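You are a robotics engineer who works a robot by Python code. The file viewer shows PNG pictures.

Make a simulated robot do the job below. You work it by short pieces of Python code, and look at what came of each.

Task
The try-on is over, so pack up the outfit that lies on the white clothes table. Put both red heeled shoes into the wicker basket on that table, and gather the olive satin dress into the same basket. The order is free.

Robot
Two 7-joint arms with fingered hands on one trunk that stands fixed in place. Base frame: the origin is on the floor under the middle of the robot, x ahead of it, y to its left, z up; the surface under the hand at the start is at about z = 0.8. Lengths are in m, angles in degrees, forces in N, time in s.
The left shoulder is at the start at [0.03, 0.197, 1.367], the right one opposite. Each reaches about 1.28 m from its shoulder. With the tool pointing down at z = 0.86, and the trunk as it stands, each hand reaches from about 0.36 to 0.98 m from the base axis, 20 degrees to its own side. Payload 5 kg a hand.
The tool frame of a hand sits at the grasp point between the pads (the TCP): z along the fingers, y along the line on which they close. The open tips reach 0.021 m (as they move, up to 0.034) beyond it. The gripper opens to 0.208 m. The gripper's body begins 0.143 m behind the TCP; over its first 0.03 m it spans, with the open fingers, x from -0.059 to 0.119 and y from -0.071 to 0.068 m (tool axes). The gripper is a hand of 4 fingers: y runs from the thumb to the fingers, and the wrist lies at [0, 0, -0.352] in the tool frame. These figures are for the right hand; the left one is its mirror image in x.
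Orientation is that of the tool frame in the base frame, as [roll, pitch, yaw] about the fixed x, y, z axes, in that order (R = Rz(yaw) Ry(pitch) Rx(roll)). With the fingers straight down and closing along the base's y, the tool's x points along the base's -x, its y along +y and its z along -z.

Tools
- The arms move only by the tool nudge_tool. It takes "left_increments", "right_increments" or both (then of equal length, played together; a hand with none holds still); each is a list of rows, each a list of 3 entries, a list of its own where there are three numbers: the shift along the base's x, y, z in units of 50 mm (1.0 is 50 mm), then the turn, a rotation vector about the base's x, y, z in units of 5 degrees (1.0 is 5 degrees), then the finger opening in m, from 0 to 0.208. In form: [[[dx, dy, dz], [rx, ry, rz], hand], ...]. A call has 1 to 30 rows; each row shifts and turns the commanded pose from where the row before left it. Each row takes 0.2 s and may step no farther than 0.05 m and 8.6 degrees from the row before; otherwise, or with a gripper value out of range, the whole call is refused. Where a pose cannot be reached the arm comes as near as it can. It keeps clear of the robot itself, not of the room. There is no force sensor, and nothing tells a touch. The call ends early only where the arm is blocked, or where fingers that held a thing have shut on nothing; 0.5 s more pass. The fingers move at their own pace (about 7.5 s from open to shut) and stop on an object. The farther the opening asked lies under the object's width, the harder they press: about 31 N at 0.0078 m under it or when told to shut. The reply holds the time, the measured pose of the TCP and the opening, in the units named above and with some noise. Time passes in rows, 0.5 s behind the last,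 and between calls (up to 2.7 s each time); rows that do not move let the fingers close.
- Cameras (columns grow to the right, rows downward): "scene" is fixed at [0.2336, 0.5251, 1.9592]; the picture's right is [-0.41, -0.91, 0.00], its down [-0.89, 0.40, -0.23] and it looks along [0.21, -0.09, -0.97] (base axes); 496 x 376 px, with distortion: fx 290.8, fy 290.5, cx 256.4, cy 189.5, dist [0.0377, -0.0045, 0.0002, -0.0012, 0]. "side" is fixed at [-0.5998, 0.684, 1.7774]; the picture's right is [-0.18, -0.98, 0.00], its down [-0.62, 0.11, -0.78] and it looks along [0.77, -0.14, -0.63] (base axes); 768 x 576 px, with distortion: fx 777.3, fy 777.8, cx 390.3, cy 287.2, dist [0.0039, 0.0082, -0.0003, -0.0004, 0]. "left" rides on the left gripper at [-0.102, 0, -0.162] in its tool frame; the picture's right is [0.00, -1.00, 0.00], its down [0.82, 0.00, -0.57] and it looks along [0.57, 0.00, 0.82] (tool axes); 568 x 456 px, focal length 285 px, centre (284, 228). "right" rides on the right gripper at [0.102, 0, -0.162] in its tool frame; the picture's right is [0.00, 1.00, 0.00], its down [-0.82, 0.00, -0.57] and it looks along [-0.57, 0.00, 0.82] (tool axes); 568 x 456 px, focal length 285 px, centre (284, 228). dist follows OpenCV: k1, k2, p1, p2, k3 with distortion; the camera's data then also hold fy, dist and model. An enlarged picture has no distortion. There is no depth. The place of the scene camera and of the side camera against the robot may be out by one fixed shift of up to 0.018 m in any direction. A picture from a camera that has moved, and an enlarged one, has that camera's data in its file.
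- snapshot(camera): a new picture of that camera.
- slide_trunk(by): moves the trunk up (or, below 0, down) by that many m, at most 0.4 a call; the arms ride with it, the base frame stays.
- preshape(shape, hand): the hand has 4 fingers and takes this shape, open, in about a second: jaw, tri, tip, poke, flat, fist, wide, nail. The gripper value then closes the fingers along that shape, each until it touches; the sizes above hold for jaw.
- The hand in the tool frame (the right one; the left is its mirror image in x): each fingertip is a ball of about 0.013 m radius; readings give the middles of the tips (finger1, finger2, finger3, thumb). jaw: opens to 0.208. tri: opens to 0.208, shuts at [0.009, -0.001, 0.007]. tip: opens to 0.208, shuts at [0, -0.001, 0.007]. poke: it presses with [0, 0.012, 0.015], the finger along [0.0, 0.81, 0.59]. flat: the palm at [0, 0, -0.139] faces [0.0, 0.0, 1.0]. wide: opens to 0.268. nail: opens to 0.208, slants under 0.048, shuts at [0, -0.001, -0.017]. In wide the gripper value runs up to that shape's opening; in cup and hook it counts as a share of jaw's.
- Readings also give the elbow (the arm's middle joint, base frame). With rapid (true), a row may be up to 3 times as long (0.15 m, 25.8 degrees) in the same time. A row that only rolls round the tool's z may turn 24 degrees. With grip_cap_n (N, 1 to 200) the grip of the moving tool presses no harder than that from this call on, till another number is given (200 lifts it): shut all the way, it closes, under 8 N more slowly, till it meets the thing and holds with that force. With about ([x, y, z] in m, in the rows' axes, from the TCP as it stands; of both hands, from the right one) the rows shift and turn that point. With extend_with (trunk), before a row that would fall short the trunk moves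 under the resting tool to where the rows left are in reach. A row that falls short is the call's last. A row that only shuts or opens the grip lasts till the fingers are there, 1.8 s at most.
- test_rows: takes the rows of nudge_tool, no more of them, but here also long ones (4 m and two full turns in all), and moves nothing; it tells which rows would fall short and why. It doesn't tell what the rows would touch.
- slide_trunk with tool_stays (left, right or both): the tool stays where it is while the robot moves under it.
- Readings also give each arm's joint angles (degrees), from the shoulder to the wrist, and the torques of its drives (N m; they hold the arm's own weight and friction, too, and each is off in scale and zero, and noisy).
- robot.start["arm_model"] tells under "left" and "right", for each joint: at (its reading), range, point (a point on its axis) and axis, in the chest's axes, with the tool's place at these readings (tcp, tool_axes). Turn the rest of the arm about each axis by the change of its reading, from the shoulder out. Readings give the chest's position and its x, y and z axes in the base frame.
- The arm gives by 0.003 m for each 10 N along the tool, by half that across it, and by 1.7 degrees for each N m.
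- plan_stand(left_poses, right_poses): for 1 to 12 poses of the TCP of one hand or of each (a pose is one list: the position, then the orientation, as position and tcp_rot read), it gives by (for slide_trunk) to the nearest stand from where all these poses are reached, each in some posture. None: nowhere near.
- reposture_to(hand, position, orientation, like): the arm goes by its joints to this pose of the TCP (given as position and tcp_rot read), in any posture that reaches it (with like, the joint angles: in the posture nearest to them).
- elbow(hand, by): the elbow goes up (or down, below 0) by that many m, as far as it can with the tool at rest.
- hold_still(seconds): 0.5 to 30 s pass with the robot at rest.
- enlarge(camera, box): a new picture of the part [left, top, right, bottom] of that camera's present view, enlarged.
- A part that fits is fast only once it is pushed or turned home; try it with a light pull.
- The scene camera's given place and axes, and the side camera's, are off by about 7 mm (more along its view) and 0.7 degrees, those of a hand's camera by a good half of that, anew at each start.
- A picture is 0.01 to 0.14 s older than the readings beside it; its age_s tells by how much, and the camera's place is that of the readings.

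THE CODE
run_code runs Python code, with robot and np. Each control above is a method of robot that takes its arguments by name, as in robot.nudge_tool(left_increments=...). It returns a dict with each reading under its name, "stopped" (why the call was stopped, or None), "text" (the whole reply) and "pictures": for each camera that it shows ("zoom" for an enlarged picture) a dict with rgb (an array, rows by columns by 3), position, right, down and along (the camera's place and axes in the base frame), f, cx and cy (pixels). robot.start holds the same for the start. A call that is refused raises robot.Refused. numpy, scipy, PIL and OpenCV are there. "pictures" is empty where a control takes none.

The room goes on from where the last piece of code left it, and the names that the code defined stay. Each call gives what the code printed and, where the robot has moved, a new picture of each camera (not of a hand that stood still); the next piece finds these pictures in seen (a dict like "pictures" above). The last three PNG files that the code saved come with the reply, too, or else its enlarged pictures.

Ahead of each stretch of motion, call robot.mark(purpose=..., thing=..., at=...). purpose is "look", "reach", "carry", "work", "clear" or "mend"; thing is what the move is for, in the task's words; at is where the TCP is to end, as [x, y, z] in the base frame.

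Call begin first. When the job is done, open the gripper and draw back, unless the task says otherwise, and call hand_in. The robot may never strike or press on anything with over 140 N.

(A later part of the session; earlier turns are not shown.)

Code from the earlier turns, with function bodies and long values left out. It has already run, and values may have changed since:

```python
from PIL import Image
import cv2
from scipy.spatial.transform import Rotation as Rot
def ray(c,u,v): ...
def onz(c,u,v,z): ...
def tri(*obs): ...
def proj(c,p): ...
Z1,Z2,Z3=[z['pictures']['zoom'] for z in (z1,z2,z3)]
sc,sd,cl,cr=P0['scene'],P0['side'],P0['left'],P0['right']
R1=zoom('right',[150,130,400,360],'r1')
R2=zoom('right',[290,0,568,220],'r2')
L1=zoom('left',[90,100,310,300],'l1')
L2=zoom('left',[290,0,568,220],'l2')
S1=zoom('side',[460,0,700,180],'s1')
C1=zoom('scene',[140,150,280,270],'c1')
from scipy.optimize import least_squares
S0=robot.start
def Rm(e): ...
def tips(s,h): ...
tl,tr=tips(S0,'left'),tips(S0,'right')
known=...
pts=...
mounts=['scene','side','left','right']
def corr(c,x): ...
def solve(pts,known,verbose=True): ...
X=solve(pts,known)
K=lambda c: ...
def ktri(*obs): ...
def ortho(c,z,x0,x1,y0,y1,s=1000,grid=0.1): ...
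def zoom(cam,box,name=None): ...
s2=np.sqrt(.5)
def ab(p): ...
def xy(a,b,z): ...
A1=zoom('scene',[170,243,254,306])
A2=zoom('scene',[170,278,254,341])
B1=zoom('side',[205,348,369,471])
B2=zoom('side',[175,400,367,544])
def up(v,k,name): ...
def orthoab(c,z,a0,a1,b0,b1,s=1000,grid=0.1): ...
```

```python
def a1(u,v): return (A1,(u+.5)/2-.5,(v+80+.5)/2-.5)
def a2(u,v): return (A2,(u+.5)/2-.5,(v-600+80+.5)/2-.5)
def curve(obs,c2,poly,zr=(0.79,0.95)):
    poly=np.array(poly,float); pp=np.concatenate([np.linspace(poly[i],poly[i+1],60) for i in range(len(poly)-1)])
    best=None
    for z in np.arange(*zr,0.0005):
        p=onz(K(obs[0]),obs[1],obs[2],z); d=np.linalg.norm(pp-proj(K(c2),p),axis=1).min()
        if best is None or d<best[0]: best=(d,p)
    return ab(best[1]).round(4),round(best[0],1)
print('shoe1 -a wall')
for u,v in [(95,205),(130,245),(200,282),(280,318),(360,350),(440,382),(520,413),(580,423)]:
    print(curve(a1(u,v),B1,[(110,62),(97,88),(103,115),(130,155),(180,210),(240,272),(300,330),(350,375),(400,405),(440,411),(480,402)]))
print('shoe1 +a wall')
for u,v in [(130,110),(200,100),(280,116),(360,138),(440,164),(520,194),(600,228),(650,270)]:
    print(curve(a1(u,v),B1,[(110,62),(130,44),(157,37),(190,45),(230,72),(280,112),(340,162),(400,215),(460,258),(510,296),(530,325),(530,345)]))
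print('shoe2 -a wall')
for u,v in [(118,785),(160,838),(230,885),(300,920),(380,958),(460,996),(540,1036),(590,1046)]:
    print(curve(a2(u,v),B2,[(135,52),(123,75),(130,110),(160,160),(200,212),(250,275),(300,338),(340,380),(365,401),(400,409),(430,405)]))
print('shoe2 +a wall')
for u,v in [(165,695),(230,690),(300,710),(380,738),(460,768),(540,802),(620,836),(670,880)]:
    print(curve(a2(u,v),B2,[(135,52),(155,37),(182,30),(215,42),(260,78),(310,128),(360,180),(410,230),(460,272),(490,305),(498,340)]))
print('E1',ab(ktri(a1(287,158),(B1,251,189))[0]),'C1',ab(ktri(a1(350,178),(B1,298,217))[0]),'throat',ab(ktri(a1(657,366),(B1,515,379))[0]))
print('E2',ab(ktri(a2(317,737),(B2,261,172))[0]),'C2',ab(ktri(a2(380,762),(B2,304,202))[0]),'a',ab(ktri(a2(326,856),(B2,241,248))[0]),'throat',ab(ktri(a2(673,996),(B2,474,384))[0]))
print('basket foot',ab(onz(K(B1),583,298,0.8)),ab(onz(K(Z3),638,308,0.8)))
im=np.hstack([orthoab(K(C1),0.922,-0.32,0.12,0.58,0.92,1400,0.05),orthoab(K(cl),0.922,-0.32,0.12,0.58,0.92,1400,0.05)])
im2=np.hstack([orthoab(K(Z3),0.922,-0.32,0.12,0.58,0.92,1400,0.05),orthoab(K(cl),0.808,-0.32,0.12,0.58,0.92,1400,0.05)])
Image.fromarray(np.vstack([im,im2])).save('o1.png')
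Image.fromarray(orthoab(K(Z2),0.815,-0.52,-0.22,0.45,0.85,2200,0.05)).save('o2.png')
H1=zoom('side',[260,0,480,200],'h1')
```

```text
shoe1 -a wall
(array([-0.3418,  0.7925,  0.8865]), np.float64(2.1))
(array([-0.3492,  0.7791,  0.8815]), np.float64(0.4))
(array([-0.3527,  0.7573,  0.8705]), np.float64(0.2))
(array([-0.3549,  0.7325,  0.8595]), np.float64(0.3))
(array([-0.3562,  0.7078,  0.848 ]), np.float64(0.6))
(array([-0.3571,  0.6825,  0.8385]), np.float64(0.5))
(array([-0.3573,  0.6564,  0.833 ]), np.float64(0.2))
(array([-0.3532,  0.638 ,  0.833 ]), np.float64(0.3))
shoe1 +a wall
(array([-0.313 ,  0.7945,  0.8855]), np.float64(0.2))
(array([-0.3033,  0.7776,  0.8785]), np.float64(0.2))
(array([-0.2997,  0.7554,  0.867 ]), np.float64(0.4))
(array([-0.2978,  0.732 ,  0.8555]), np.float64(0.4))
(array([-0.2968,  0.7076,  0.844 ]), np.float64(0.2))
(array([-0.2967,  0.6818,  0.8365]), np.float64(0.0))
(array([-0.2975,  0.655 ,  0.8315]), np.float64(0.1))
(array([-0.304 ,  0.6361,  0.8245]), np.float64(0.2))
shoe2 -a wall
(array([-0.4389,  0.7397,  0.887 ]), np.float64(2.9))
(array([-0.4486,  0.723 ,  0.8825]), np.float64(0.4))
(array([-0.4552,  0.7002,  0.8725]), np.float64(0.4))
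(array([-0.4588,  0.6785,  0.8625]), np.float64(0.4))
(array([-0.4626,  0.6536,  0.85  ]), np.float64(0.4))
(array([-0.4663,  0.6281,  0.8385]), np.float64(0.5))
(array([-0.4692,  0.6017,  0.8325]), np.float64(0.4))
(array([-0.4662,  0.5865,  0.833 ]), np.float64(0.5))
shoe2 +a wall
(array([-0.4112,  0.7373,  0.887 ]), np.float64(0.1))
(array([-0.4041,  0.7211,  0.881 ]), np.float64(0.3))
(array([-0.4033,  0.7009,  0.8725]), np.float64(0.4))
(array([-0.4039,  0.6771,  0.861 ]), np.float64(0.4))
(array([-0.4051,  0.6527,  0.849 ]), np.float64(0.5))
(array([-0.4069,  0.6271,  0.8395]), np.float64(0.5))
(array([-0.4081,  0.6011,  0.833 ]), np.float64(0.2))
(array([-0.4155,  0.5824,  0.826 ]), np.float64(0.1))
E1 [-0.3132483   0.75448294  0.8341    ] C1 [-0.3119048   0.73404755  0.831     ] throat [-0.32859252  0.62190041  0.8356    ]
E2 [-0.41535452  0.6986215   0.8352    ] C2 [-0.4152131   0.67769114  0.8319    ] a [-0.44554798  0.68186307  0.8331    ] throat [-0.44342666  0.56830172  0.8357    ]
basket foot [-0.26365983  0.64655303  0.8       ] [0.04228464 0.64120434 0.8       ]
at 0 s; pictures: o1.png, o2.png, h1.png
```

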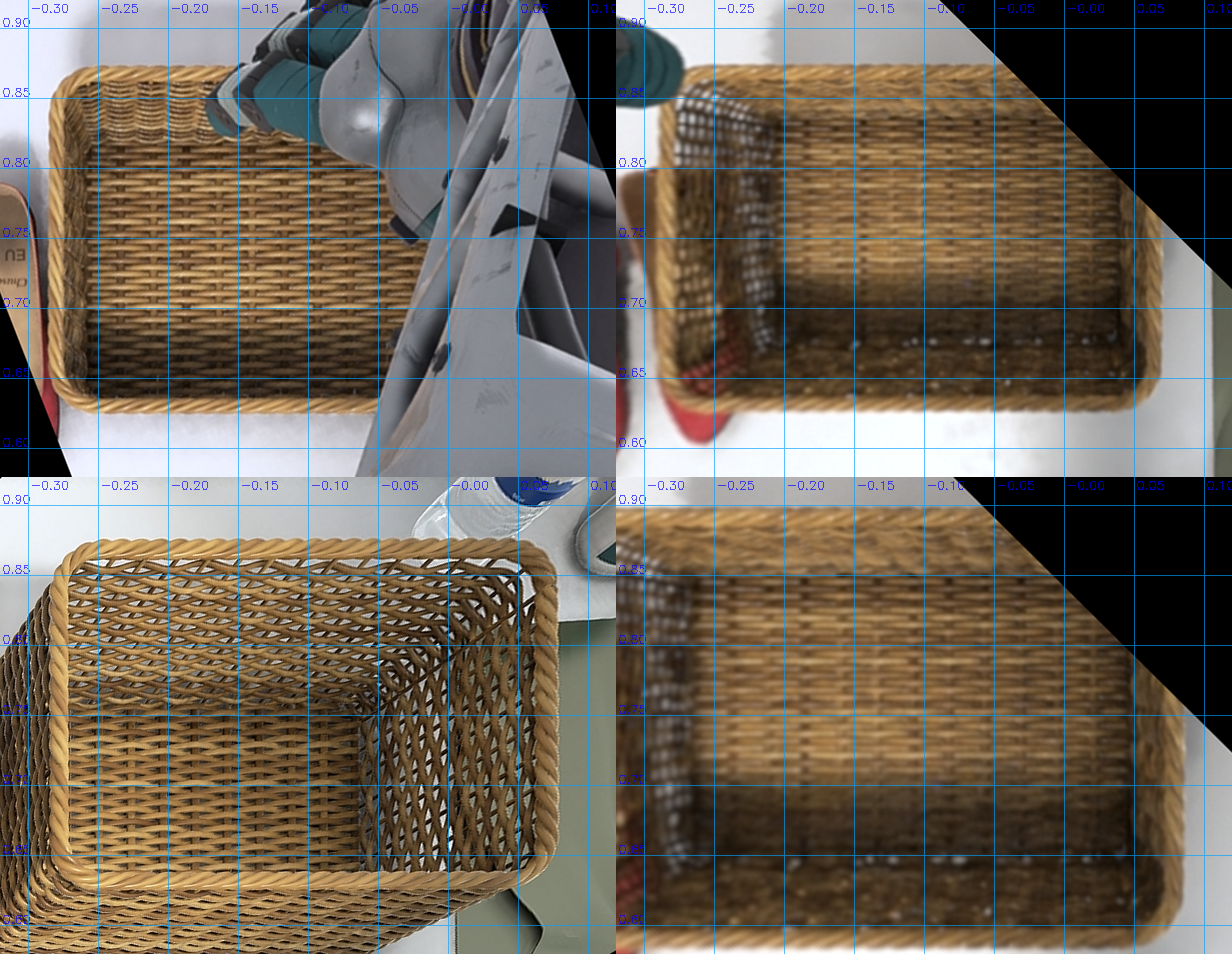

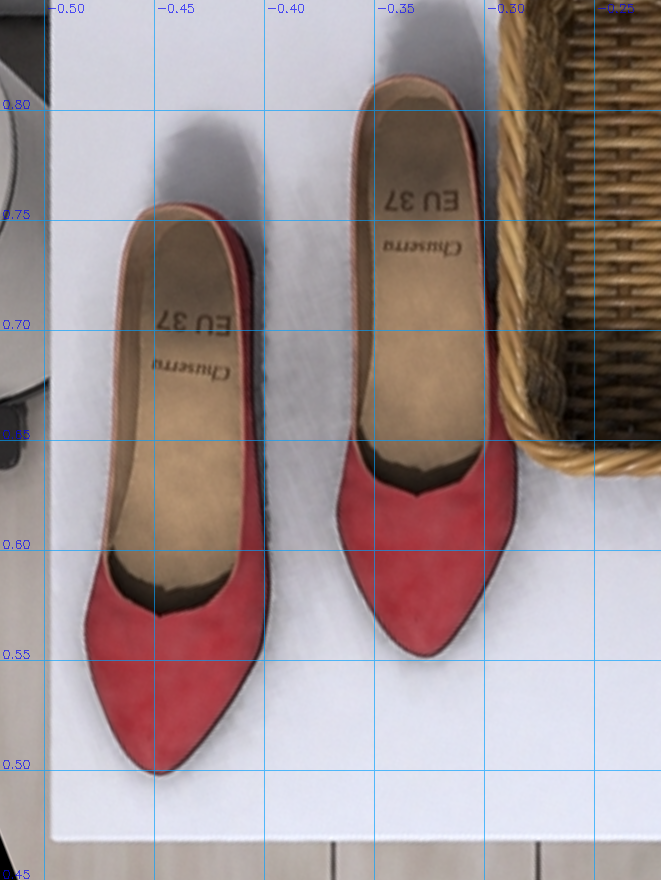

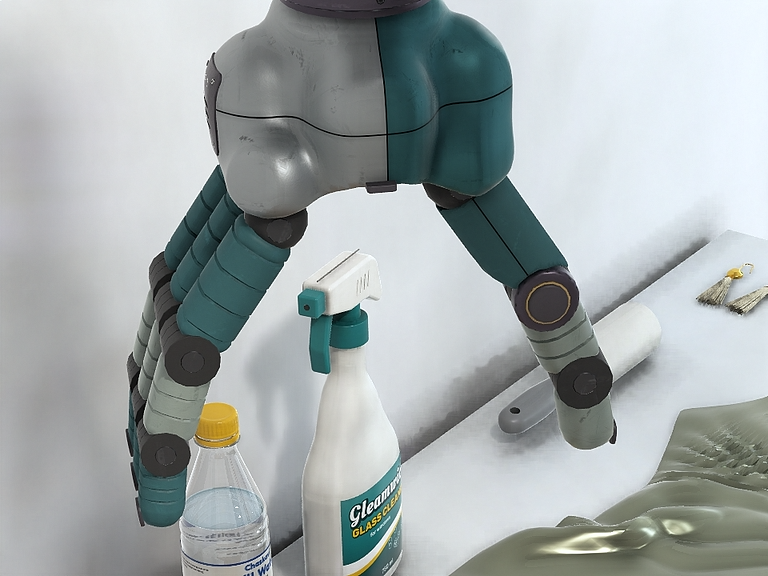

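```python
pL=np.array(S0['left_position']);RL=Rm(S0['left_tcp_rot'])
def ontool(c,u,v,p,R,x):
    o,d=ray(K(c),u,v); o=R.T@(o-p); d=R.T@d
    return o+d*(x-o[0])/d[0]
F=[ontool(H1,u,v,pL,RL,x) for u,v,x in [(283,228,.051),(193,361,.053),(165,455,.052),(162,503,.037)]]
T=[ontool(H1,u,v,pL,RL,x) for u,v,x in [(447,186,.014),(545,303,.018),(585,384,.016),(586,425,0)]]
for ch in (F,T):
    print(np.round(ch,4))
    d=np.diff(np.array(ch)[:,1:],axis=0); print(np.linalg.norm(d,axis=1).round(4),np.degrees(np.arctan2(d[:,0],d[:,1])).round(1))
def Rpsi(psi,tilt_axis=None,tilt=0):
    R=Rot.from_euler('z',psi-90,degrees=True).as_matrix()@np.diag([-1.,1,-1])
    if tilt: R=Rot.from_rotvec(np.radians(tilt)*np.array(tilt_axis)/np.linalg.norm(tilt_axis)).as_matrix()@R
    return R
def eul(R): return Rot.from_matrix(R).as_euler('xyz',degrees=True)
def longrows(p,R,wps):
    rows=[]
    for q,Q,g in wps:
        rows.append([list((np.array(q)-p)/.05),list(np.degrees(Rot.from_matrix(Q@R.T).as_rotvec())/5),g]);p=np.array(q);R=Q
    return rows
for last in (45,225):
    r=robot.test_rows(left_increments=longrows(pL,RL,[(xy(-.455,.69,1.0),Rpsi(130),.03),(xy(-.455,.69,.86),Rpsi(130),.03),(xy(-.455,.69,1.03),Rpsi(130),.03),(xy(-.1,.75,1.03),Rpsi(last),.03),(xy(-.1,.75,.87),Rpsi(last),.03)]))
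    print(r['text'])
```

```text
[[ 0.051   0.046  -0.1439]
 [ 0.053   0.0944 -0.0794]
 [ 0.052   0.1125 -0.0281]
 [ 0.037   0.116   0.0085]]
[0.0806 0.0545 0.0367] [36.9 19.5  5.5]
[[ 0.014  -0.0405 -0.1422]
 [ 0.018  -0.0909 -0.0764]
 [ 0.016  -0.1142 -0.0264]
 [ 0.     -0.1196  0.0075]]
[0.0829 0.0551 0.0343] [-37.4 -25.   -9. ]
every row is in reach
left fingertips at the last pose, as now bent (base frame): [[0.568, 0.656, 0.865], [0.542, 0.682, 0.865], [0.516, 0.709, 0.865], [0.374, 0.515, 0.866]]
every row is in reach
left fingertips at the last pose, as now bent (base frame): [[0.35, 0.543, 0.865], [0.376, 0.517, 0.865], [0.402, 0.491, 0.865], [0.544, 0.685, 0.866]]
at 0 s; pictures: scene, side
```

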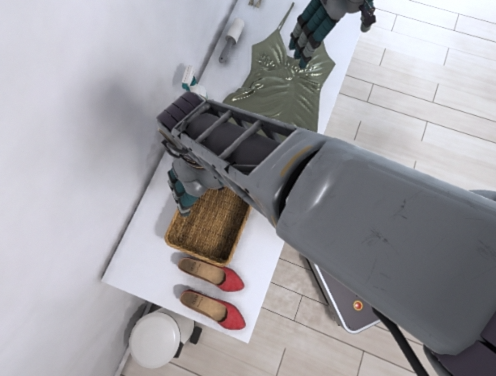

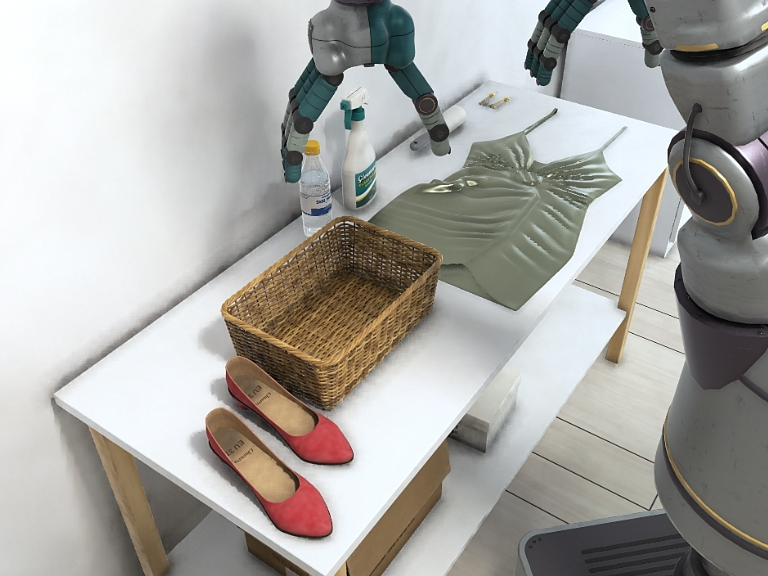

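```python
from scipy.interpolate import PchipInterpolator
cmd={h:dict(p=np.array(S0[h+'_position']),R=Rpsi(90),g=0.208) for h in ('left','right')}
last=S0
def plan(h,wps,v=0.04,w=7.0,n=None,ease=True):
    c=cmd[h]
    P=np.array([c['p']]+[x[0] for x in wps],float)
    RV=np.array([np.zeros(3)]+[Rot.from_matrix(x[1]@c['R'].T).as_rotvec() for x in wps])
    G=[x[2] for x in wps]
    d=np.maximum(np.linalg.norm(np.diff(P,axis=0),axis=1)/v,np.degrees(np.linalg.norm(np.diff(RV,axis=0),axis=1))/w)+1e-6
    s=np.r_[0,np.cumsum(d)]
    fp=PchipInterpolator(s,P);fr=PchipInterpolator(s,RV)
    N=n or int(np.ceil(s[-1]))+(2 if ease else 0)
    while True:
        wt=np.ones(N)
        if ease and N>=3:
            k=np.arange(N); wt=np.minimum(1,np.minimum(k+1,N-k)/3.)
        u=np.r_[0,np.cumsum(wt)]/wt.sum()*s[-1]
        pp=fp(u); RR=[Rot.from_rotvec(r).as_matrix()@c['R'] for r in fr(u)]
        rows=[]
        for i in range(N):
            g=G[min(np.searchsorted(s,u[i+1]-1e-9)-1,len(G)-1)]
            rows.append([[float(x) for x in (pp[i+1]-pp[i])/.05],[float(x) for x in np.degrees(Rot.from_matrix(RR[i+1]@RR[i].T).as_rotvec())/5],float(g)])
        if max(np.linalg.norm(r[0]) for r in rows)<0.995 and max(np.linalg.norm(r[1]) for r in rows)<1.71: break
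        N+=1
    return rows
def apply(h,rows):
    c=cmd[h]
    for r in rows:
        c['p']=c['p']+np.array(r[0])*.05; c['R']=Rot.from_rotvec(np.radians(np.array(r[1])*5)).as_matrix()@c['R']; c['g']=r[2]
def report(r,h):
    p=np.array(r[h+'_position']);R=Rm(r[h+'_tcp_rot'])
    print(h,'t',r['t'],'stopped',r['stopped'],'ab',ab(p).round(4),'err',(p-cmd[h]['p']).round(4),'rot err',np.degrees(Rot.from_matrix(R@cmd[h]['R'].T).as_rotvec()).round(1),'w',r[h+'_gripper_width'])
    print('  tips',r[h+'_fingertips']); print('  q',r[h+'_joint angles'],'tau',r[h+'_joint torques'])
def send(left=None,right=None,**kw):
    global last
    N=max(len(x) for x in (left,right) if x)
    rr={}
    for h,x in (('left',left),('right',right)):
        if x: rr[h]=x+[[[0,0,0],[0,0,0],x[-1][2]]]*(N-len(x))
    for i in range(0,N,30):
        r=robot.nudge_tool(**{h+'_increments':x[i:i+30] for h,x in rr.items()},**kw)
        for h,x in rr.items(): apply(h,x[i:i+30])
        last=r
        if r['stopped']: print(r['text']); break
    for h in rr: report(r,h)
    return r
def Rg(psi,pitch,tilt): return Rpsi(psi)@Rot.from_euler('y',pitch,degrees=True).as_matrix()@Rot.from_euler('x',tilt,degrees=True).as_matrix()
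G2=xy(-0.459,0.675,0.851); RG2=Rg(126,-10,12)
hov=G2+[0,0,0.075]
rows=plan('left',[(xy(-0.40,0.68,1.06),Rg(120,-8,10),0.02),(hov,RG2,0.02)],n=26)
print(robot.test_rows(left_increments=rows)['text'])
robot.mark(purpose='reach',thing='red heeled shoe (outer one)',at=[float(x) for x in G2])
r=send(left=rows)
print(r['pictures'].keys())
```

```text
every row is in reach
left fingertips at the last pose, as now bent (base frame): [[0.12, 0.916, 0.903], [0.091, 0.895, 0.897], [0.061, 0.873, 0.891], [0.22, 0.703, 0.947]]
left t 6.5 stopped None ab [-0.4602  0.674   0.9294] err [-0.0015  0.0001  0.0034] rot err [-0.1 -0.1  0.2] w 0.019
  tips [[-0.0372, 0.022, 0.0084], [0.0004, 0.0221, 0.0082], [0.0374, 0.0217, 0.0084], [-0.0001, -0.0262, 0.0058]]
  q [71.7, 30.5, -20.6, 104.4, 43.6, 38.0, 1.1] tau [-0.78, -48.76, -3.41, -11.69, 0.73, 0.81, -0.07]
dict_keys([])
at 6 s; pictures: scene, left, side
```

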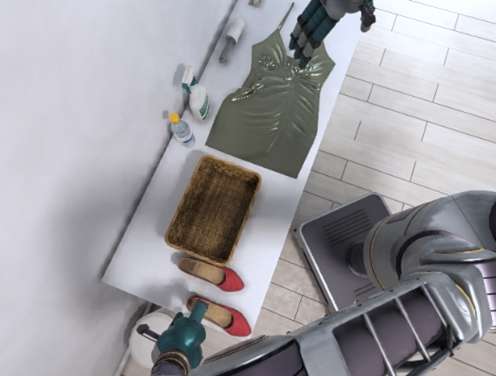

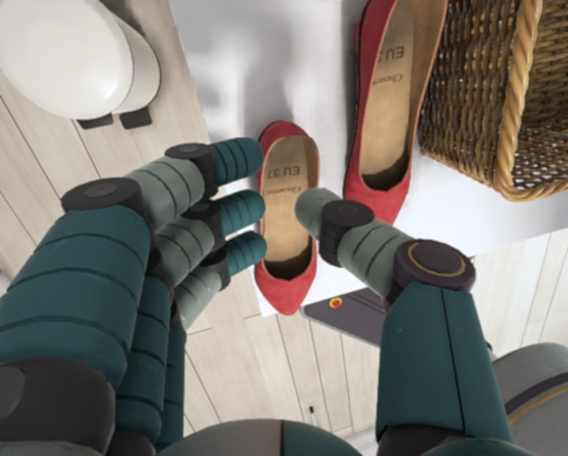

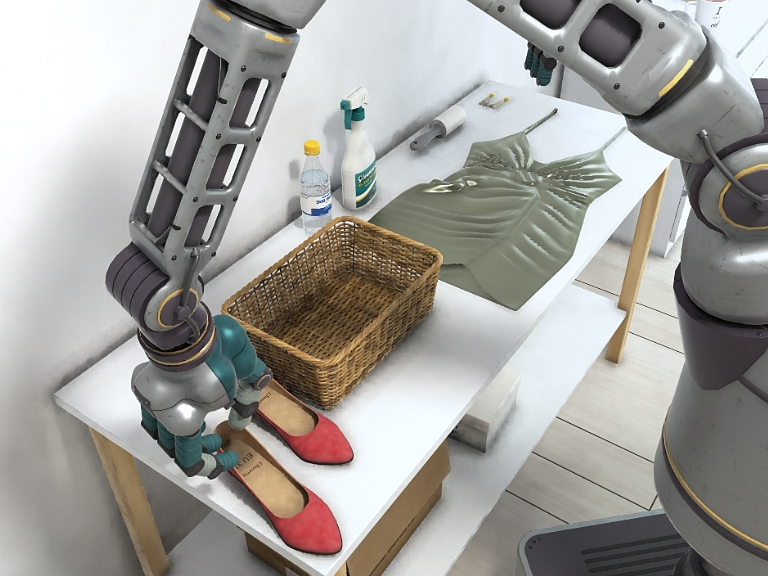

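```python
print(r['text'])
P1=seen
for k in P1: P1[k]['m']=k
B3=zoom('side',[150,380,390,560],'b3')
A3=zoom('scene',[170,285,262,355]); up(A3,2,'a3')
L3=zoom('left',[200,100,400,330]); up(L3,2,'l3')
```

```text
t: 6.5
left_position: [0.1512, 0.802, 0.9294]
left_tcp_rot: [-167.9, 10.0, -143.8]
left_gripper_width: 0.019
left_shape: jaw
left_fingertips: [[-0.0372, 0.022, 0.0084], [0.0004, 0.0221, 0.0082], [0.0374, 0.0217, 0.0084], [-0.0001, -0.0262, 0.0058]]
left_joint angles: [71.7, 30.5, -20.6, 104.4, 43.6, 38.0, 1.1]
left_joint torques: [-0.78, -48.76, -3.41, -11.69, 0.73, 0.81, -0.07]
left_elbow: [0.1033, 0.5835, 1.6425]
right_position: [0.7523, 0.0488, 1.1562]
right_tcp_rot: [-179.9, -0.1, -179.9]
right_gripper_width: 0.2078
right_shape: jaw
right_fingertips: [[0.0366, 0.1165, 0.0091], [0.0004, 0.1159, 0.0094], [-0.0372, 0.1153, 0.0095], [0.0004, -0.1194, 0.0056]]
right_joint angles: [-19.7, 49.0, 2.3, 77.5, -23.0, 63.0, -56.4]
right_joint torques: [-10.94, -49.83, 3.8, -15.88, 0.06, -0.12, -0.02]
right_elbow: [0.3973, -0.168, 1.6784]
left joints allow a turn about the tool's z of: [240.0, -190.0]
trunk travel left (down, up): [-0.219, 0.271]
chest position: [0.0049, 0.0042, 1.3658]
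chest axes: [[1.0, 0.0, -0.0028], [0.0, 1.0, -0.0029], [0.0028, 0.0029, 1.0]]
at 6 s; pictures: b3.png, a3.png, l3.png
```

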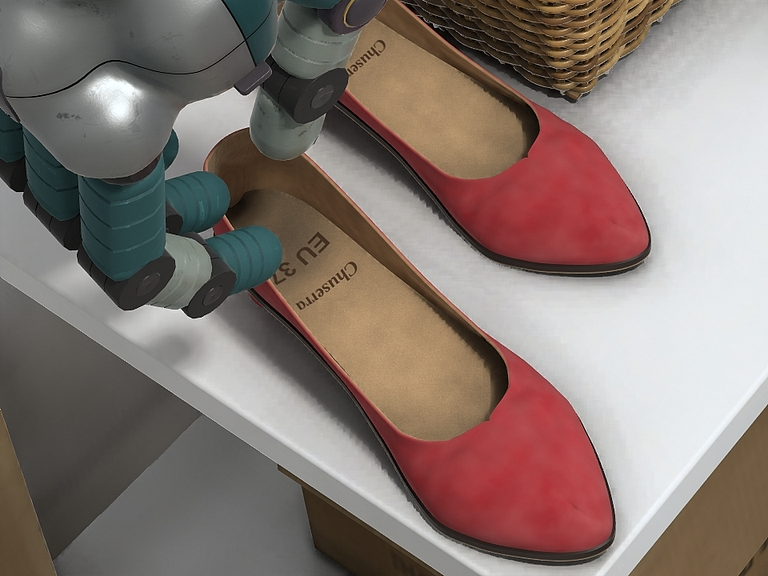

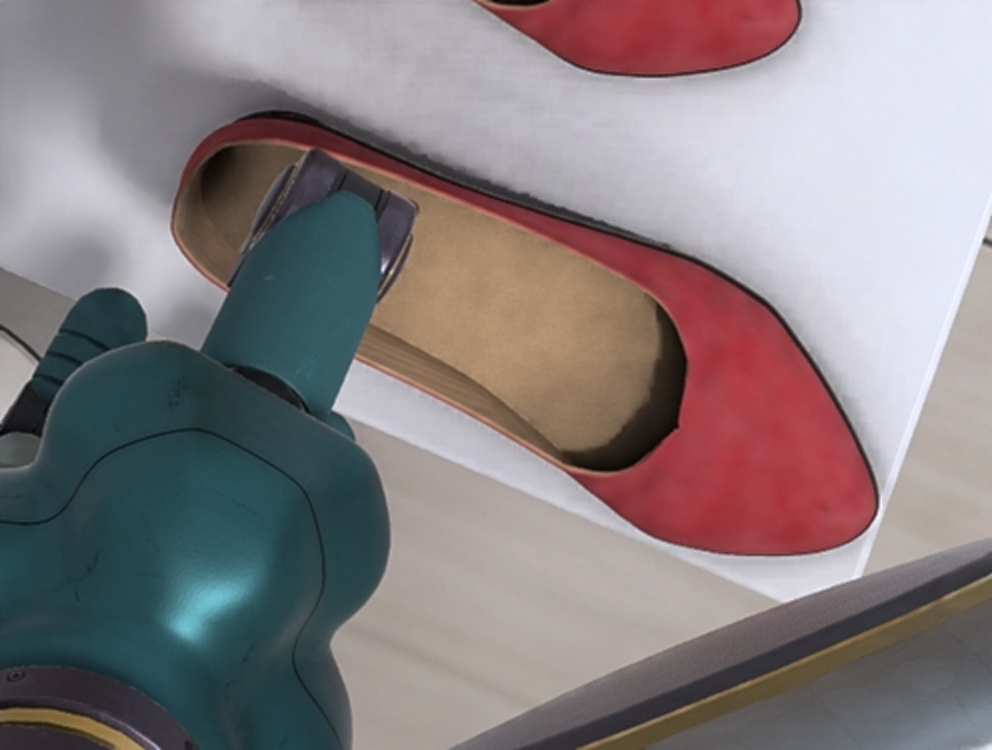

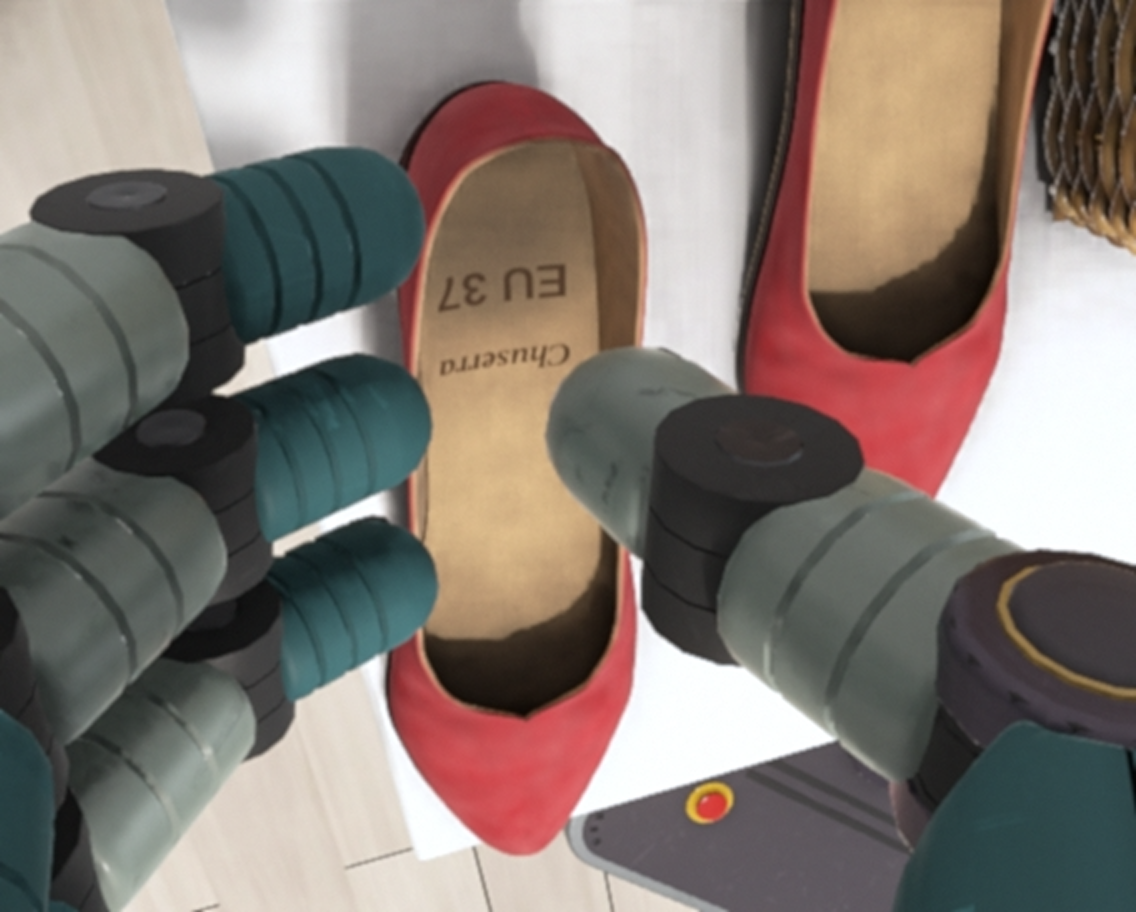

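```python
h=lambda c,u,v:(c,(u+.5)/2-.5,(v+.5)/2-.5)
for n,o in dict(E=[h(L3,554,280),(B3,319,242)],C=[h(L3,561,354),(B3,350,269)],a=[h(L3,446,366),(B3,302,305)],thr=[h(L3,526,718),(B3,488,420),h(A3,678,428)],thr1=[h(L3,912,363),(B3,527,157),a1(657,366)]).items():
    p,e=ktri(*o);print(n,ab(p).round(4),e)
t1=tips(r,'left');print([ab(p).round(4) for p in t1])
print([proj(K(B3),p).round() for p in t1]); print([(proj(K(L3),p)*2).round() for p in t1],[(proj(L3,p)*2).round() for p in t1])
s=robot.snapshot(camera='side'); print(s['text'][:300])
B4=zoom('side',[150,380,390,560],'b4')
d=np.abs(cv2.GaussianBlur(B4['rgb'],(0,0),1.5).astype(int)-cv2.GaussianBlur(B3['rgb'],(0,0),1.5));print(d.max())
Image.fromarray(np.hstack([orthoab(K(Z2),0.815,-0.52,-0.32,0.44,0.85,2000,0.05),orthoab(K(A3),0.815,-0.52,-0.32,0.44,0.85,2000,0.05)])).save('o2.png')
D1=zoom('scene',[150,0,390,190])
Image.fromarray(orthoab(K(D1),0.803,0.0,1.05,0.42,1.12,1100,0.1)).save('o3.png')
```

```text
E [-0.4263  0.6713  0.8339] [0.0018, 0.0018]
C [-0.4274  0.6506  0.8303] [0.0013, 0.0013]
a [-0.4569  0.6548  0.8311] [0.0024, 0.0024]
thr [-0.4567  0.5416  0.8336] [0.0021, 0.0019, 0.0007]
thr1 [-0.3289  0.6231  0.8324] [0.0016, 0.0017, 0.0007]
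[array([-0.4738,  0.7154,  0.9232]), array([-0.4796,  0.6788,  0.9169]), array([-0.4847,  0.6428,  0.9103]), array([-0.4336,  0.67  ,  0.9292])]
[array([146., 142.]), array([198., 196.]), array([251., 251.]), array([281., 120.])]
[array([372., 214.]), array([385., 417.]), array([398., 579.]), array([657., 423.])] [array([365., 222.]), array([379., 429.]), array([392., 593.]), array([656., 435.])]
taken
2
at 6 s; pictures: b4.png, o2.png, o3.png
```

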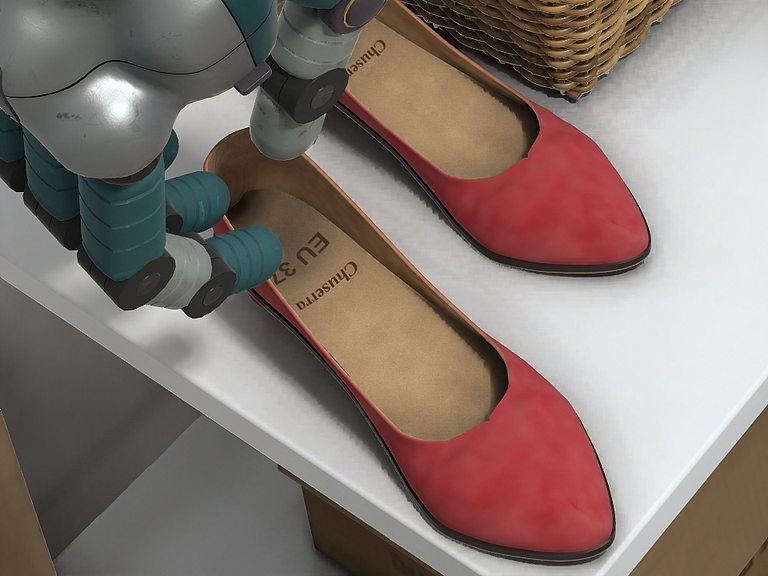

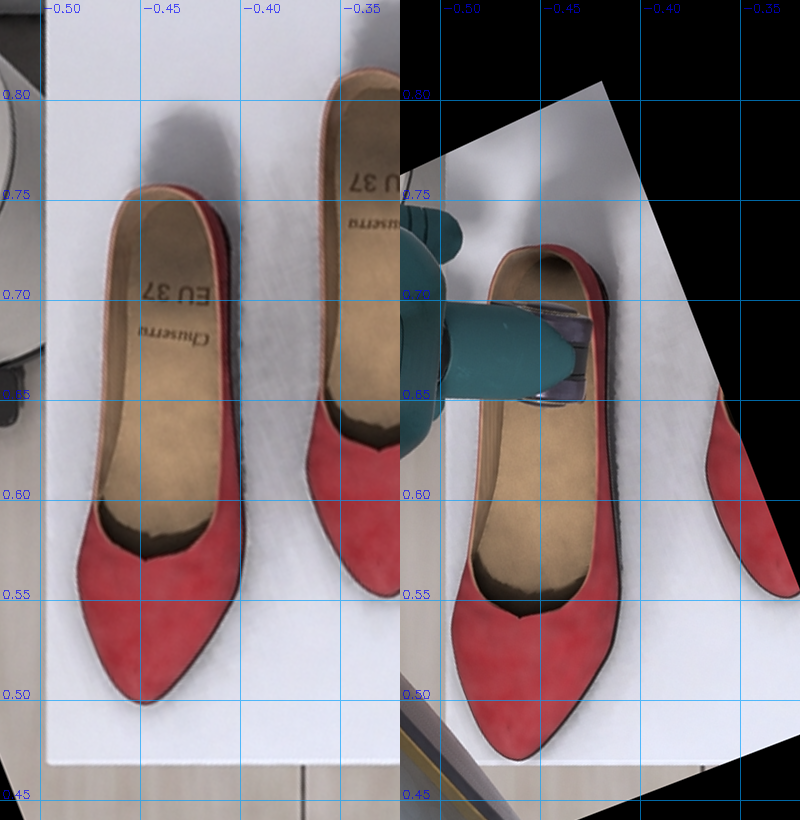

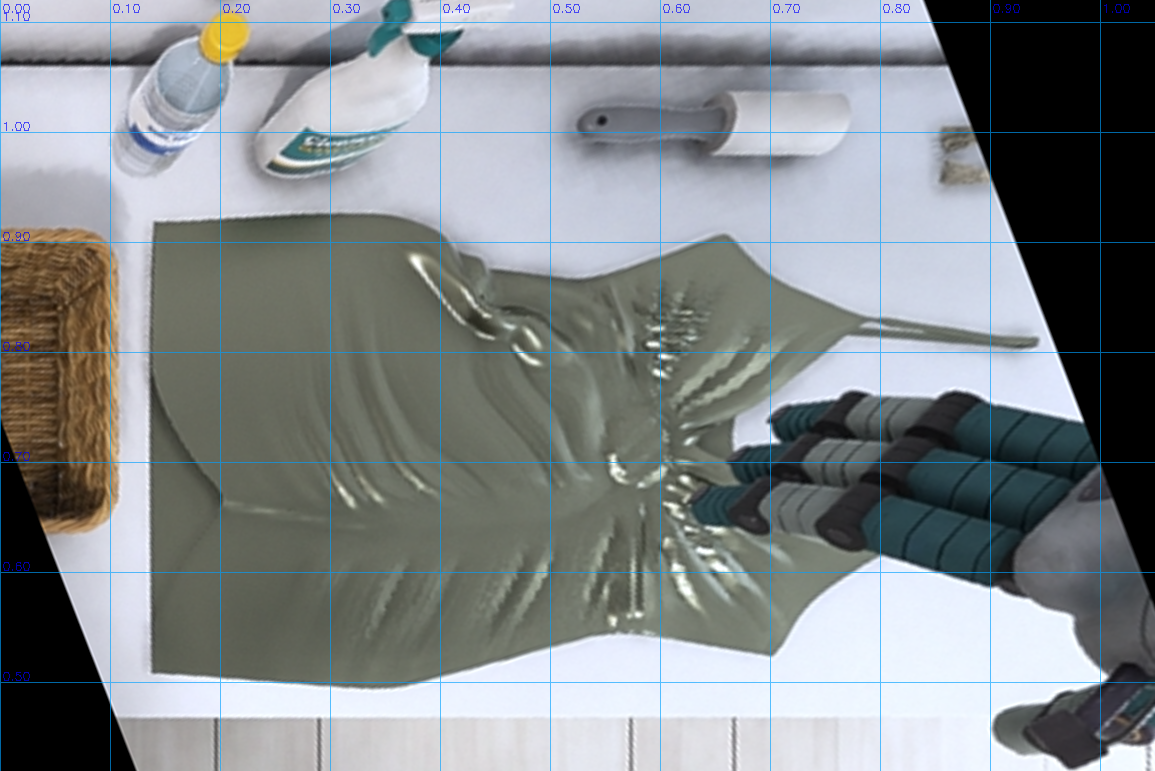

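```python
hh=lambda c,u,v:(c,(u+.5)/2-.5,(v+.5)/2-.5)
known2=known[:-1]+[(t1[1],B3,200,199),(t1[2],B3,252,254),(t1[3],B3,281,128),
 (t1[0],*hh(L3,348,224)),(t1[1],*hh(L3,362,422)),(t1[2],*hh(L3,376,581)),(t1[3],*hh(L3,627,428))]
pts2=dict(pts)
for k in ('throat1','throat2','E1','E2'): pts2.pop(k)
pts2.update({'E':(None,[hh(L3,554,280),(B3,319,242)]),'C':(None,[hh(L3,561,354),(B3,350,269)]),'a':(None,[hh(L3,446,366),(B3,302,305)]),
 'thr':(None,[hh(L3,526,718),(B3,488,420),hh(A3,678,428)]),'thr1':(None,[hh(L3,912,363),(B3,527,157),a1(657,366)]),
 'E1':(None,[a1(287,158),(B1,251,189),(P1['left'],409,51)]),'C1':(None,[a1(350,178),(B1,298,217),(P1['left'],403,77)]),
 'thr2old':(None,[a2(673,996),(B2,474,384)]),
 'tc_near':(0,[(Z2,368,353),(L1,356,429),hh(L3,421,860)])})
X=solve(pts2,known2)
for n in ('E','C','a','thr','thr1','E1','C1','thr2old','tc_near'):
    p,e=ktri(*pts2[n][1]);print(n,ab(p).round(4),e)
print('shoe2 -a wall')
for u,v in [(176,240),(215,282),(380,368),(460,410),(540,452)]:
    print(curve(hh(A3,u,v),L3,[hh(L3,*q)[1:] for q in [(490,152),(455,175),(434,210),(422,270),(416,340),(414,420),(414,520),(416,620),(425,670),(455,705)]]))
print('shoe1 -a wall')
for u,v in [(130,245),(200,282),(280,318),(360,350),(440,382)]:
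    print(curve(a1(u,v),B1,[(110,62),(97,88),(103,115),(130,155),(180,210),(240,272),(300,330),(350,375),(400,405),(440,411),(480,402)]))
print('heel2',ab(onz(K(A3),*hh(A3,183,190)[1:],0.888)))
```

```text
cost 15.46122553686261 n 156 max 3.0972715181695545
scene [ 0.0014 -0.0001  0.0068] [ 0.01 -0.47 -0.04]
side [-0.0035 -0.0003 -0.0029] [-0.41 -0.38  0.07]
left [ 0.0034  0.001  -0.0013] [-0.12 -0.12 -0.19]
right [-0.0013  0.0007 -0.0027] [-0.22 -0.58  0.19]
shift [-0.0005  0.0065 -0.0032] table 0.7982 0.003
tc_near [-0.0204  0.6838  0.7973] [0.0019 0.0017 0.0029]
tc_far [0.3973 1.1008 0.7977] [0.0048 0.0036 0.0035]
tc_fr [1.4697 0.0316 0.7986] [0.0087 0.0046 0.0036]
ear1 [1.3623 0.0534 0.8042] [0.0074 0.004  0.0035]
ear2 [1.3294 0.0202 0.8042] [0.0071 0.004  0.0035]
strapL [ 1.2227 -0.0854  0.8173] [0.0092 0.0048 0.0074]
strapR [ 1.1168 -0.2429  0.8024] [0.0106 0.0071 0.0091]
armR [ 0.8687 -0.126   0.8013] [0.0035 0.0034 0.0033]
armL [1.1082 0.175  0.8027] [0.0058 0.0031 0.0054]
hole [1.0767 0.3322 0.8348] [0.0051 0.0029 0.0049]
hem [0.4577 0.2631 0.8011] [0.0023 0.0023 0.0031]
E [0.175  0.7757 0.8354] [0.0012 0.0014 0.0031]
C [0.16   0.7617 0.8316] [0.0012 0.0014 0.0029]
a [0.1421 0.7858 0.8323] [0.0012 0.0014 0.0031]
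thr [0.0631 0.706  0.8336] [0.0014 0.0013 0.0024]
thr1 [0.21   0.6733 0.8325] [0.0014 0.0015 0.0026]
E1 [0.3143 0.7534 0.8424] [0.002  0.0014 0.0039]
C1 [0.3006 0.739  0.8332] [0.0019 0.0014 0.0034]
thr2old [0.0911 0.7161 0.8349] [0.002  0.0016 0.0037]
E [-0.4245  0.6721  0.8355] [0.0004, 0.0004]
C [-0.4255  0.6517  0.8316] [0.0001, 0.0001]
a [-0.4547  0.6558  0.8323] [0.0008, 0.0008]
thr [-0.4545  0.5436  0.834 ] [0.0006, 0.0006, 0.0007]
thr1 [-0.3275  0.6246  0.8333] [0.0009, 0.0008, 0.0004]
E1 [-0.3108  0.755   0.8382] [0.0006, 0.0032, 0.0033]
C1 [-0.3101  0.7352  0.8324] [0.0005, 0.0011, 0.0011]
thr2old [-0.442   0.5707  0.8349] [0.0002, 0.0002]
tc_near [-0.4981  0.4685  0.7967] [0.0008, 0.0011, 0.0005]
shoe2 -a wall
(array([-0.4498,  0.7118,  0.887 ]), np.float64(0.2))
(array([-0.4587,  0.6964,  0.8785]), np.float64(0.3))
(array([-0.4699,  0.64  ,  0.8495]), np.float64(0.3))
(array([-0.4745,  0.6115,  0.8395]), np.float64(0.1))
(array([-0.479 ,  0.5826,  0.8305]), np.float64(0.1))
shoe1 -a wall
(array([-0.3473,  0.781 ,  0.8805]), np.float64(0.4))
(array([-0.3509,  0.7593,  0.8695]), np.float64(0.6))
(array([-0.3532,  0.7345,  0.8585]), np.float64(0.3))
(array([-0.3544,  0.7099,  0.847 ]), np.float64(0.6))
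(array([-0.3554,  0.6845,  0.8375]), np.float64(0.3))
heel2 [-0.43520266  0.71565231  0.888     ]
at 6 s; pictures: none, as the robot has not moved
```

```python
def err(h): return np.array(last[h+'_position'])-cmd[h]['p']
G2=xy(-0.4688,0.651,0.851)
e=err('left')
robot.mark(purpose='reach',thing='red heeled shoe (outer one)',at=[float(x) for x in G2])
r=send(left=plan('left',[(G2-e+xy(-0.004,0,0.035),RG2,0.015),(G2-e,RG2,0.015)],v=0.013))
B3=zoom('side',[150,390,390,570],'b3')
L3=zoom('left',[170,60,430,330]); up(L3,2,'l3')
```

```text
left t 8.6 stopped None ab [-0.4668  0.6513  0.849 ] err [ 0.0001 -0.0011  0.0014] rot err [-0.2 -0.1  0.2] w 0.0151
  tips [[-0.037, 0.0198, 0.0087], [-0.0001, 0.0212, 0.0086], [0.0368, 0.021, 0.0084], [0.0005, -0.0229, 0.0061]]
  q [77.4, 37.7, -16.1, 103.3, 49.6, 33.4, -7.2] tau [0.08, -51.36, -3.1, -8.75, 0.53, 1.02, -0.03]
at 9 s; pictures: scene, left, side, b3.png, l3.png
```

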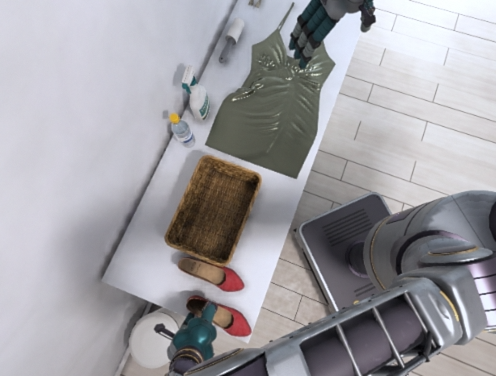

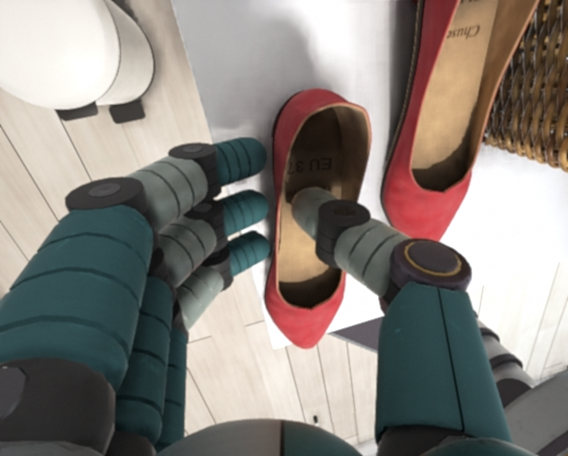

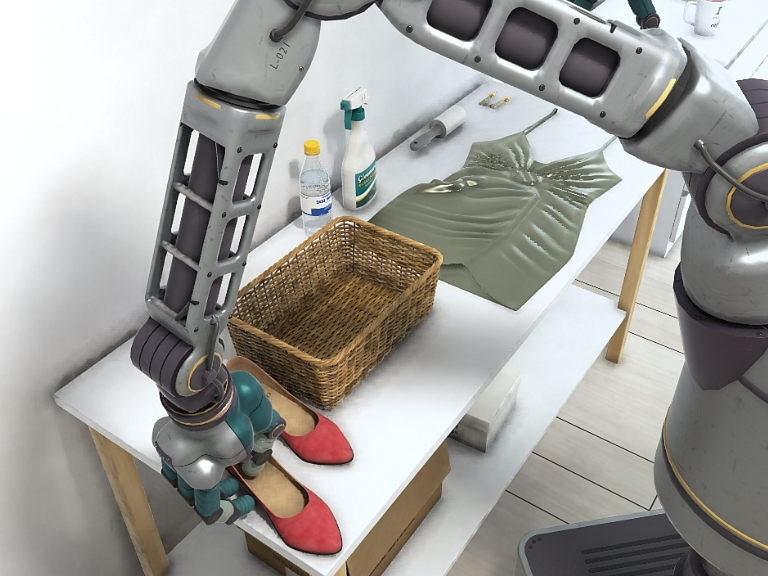

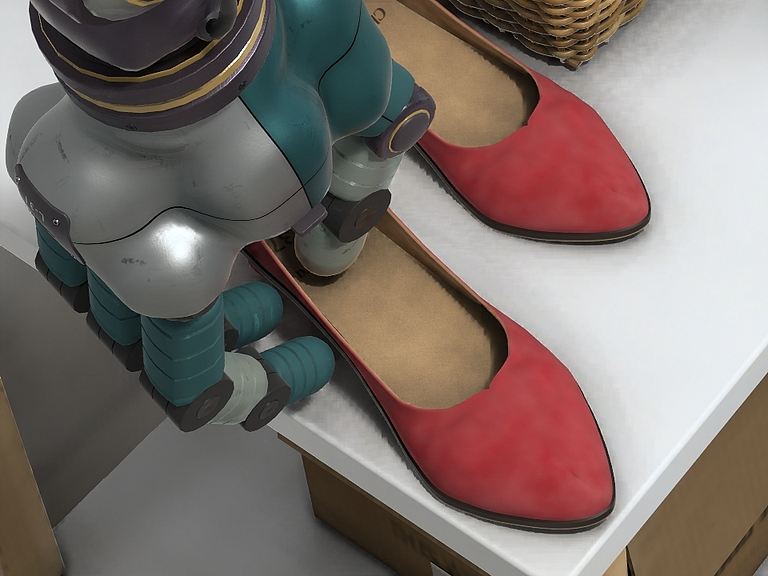

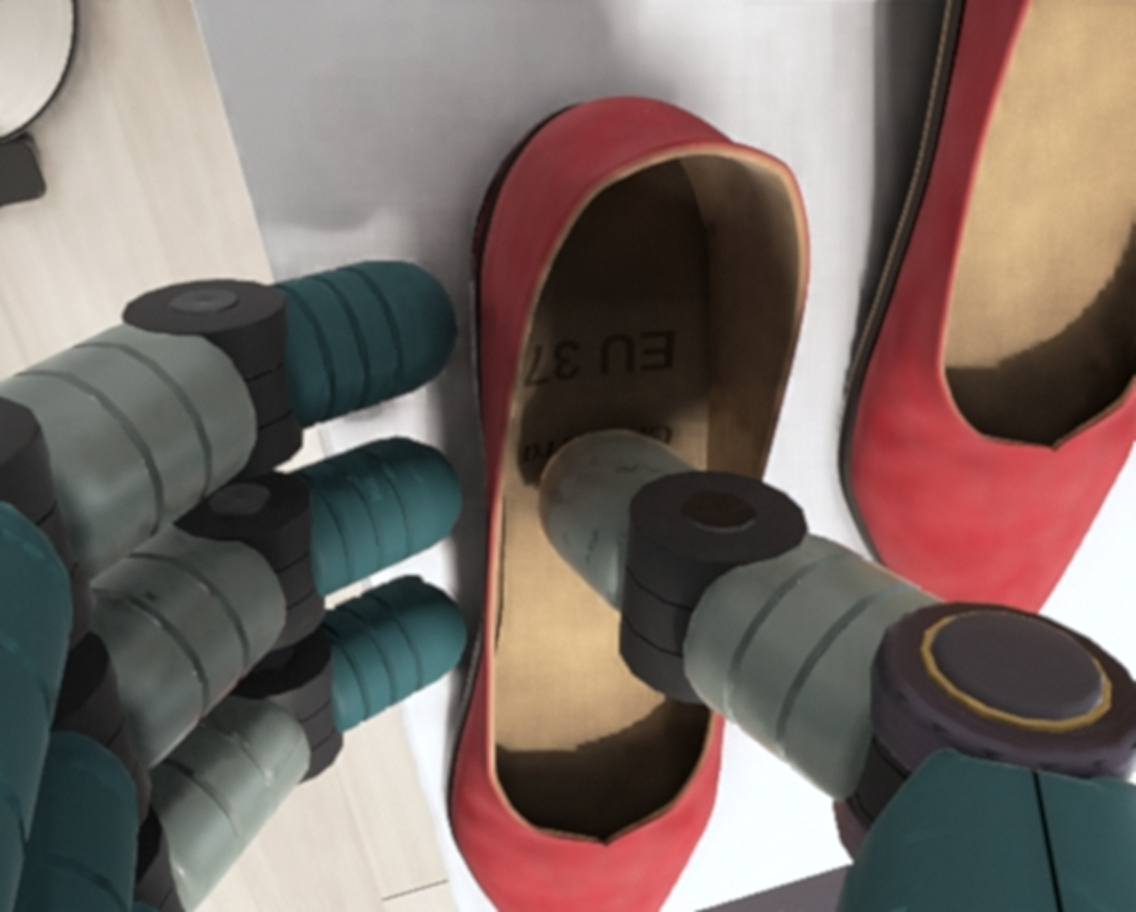

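```python
Z=[0,0,0]
r=send(left=[[Z,Z,0.0]])
B3=zoom('side',[150,390,390,570],'b3')
L3=zoom('left',[170,60,430,330]); up(L3,2,'l3')
```

```text
left t 9.8 stopped None ab [-0.4668  0.6513  0.8488] err [ 0.0001 -0.0011  0.0012] rot err [-0.1  0.1  0.1] w 0.0042
  tips [[-0.0373, 0.0121, 0.0083], [0.0, 0.0137, 0.0079], [0.0372, 0.0162, 0.0079], [-0.0007, -0.0173, 0.0054]]
  q [77.3, 37.7, -16.1, 103.4, 49.6, 33.1, -7.3] tau [-1.82, -51.52, -3.43, -8.95, 0.58, 1.18, -0.13]
at 10 s; pictures: scene, left, side, b3.png, l3.png
```

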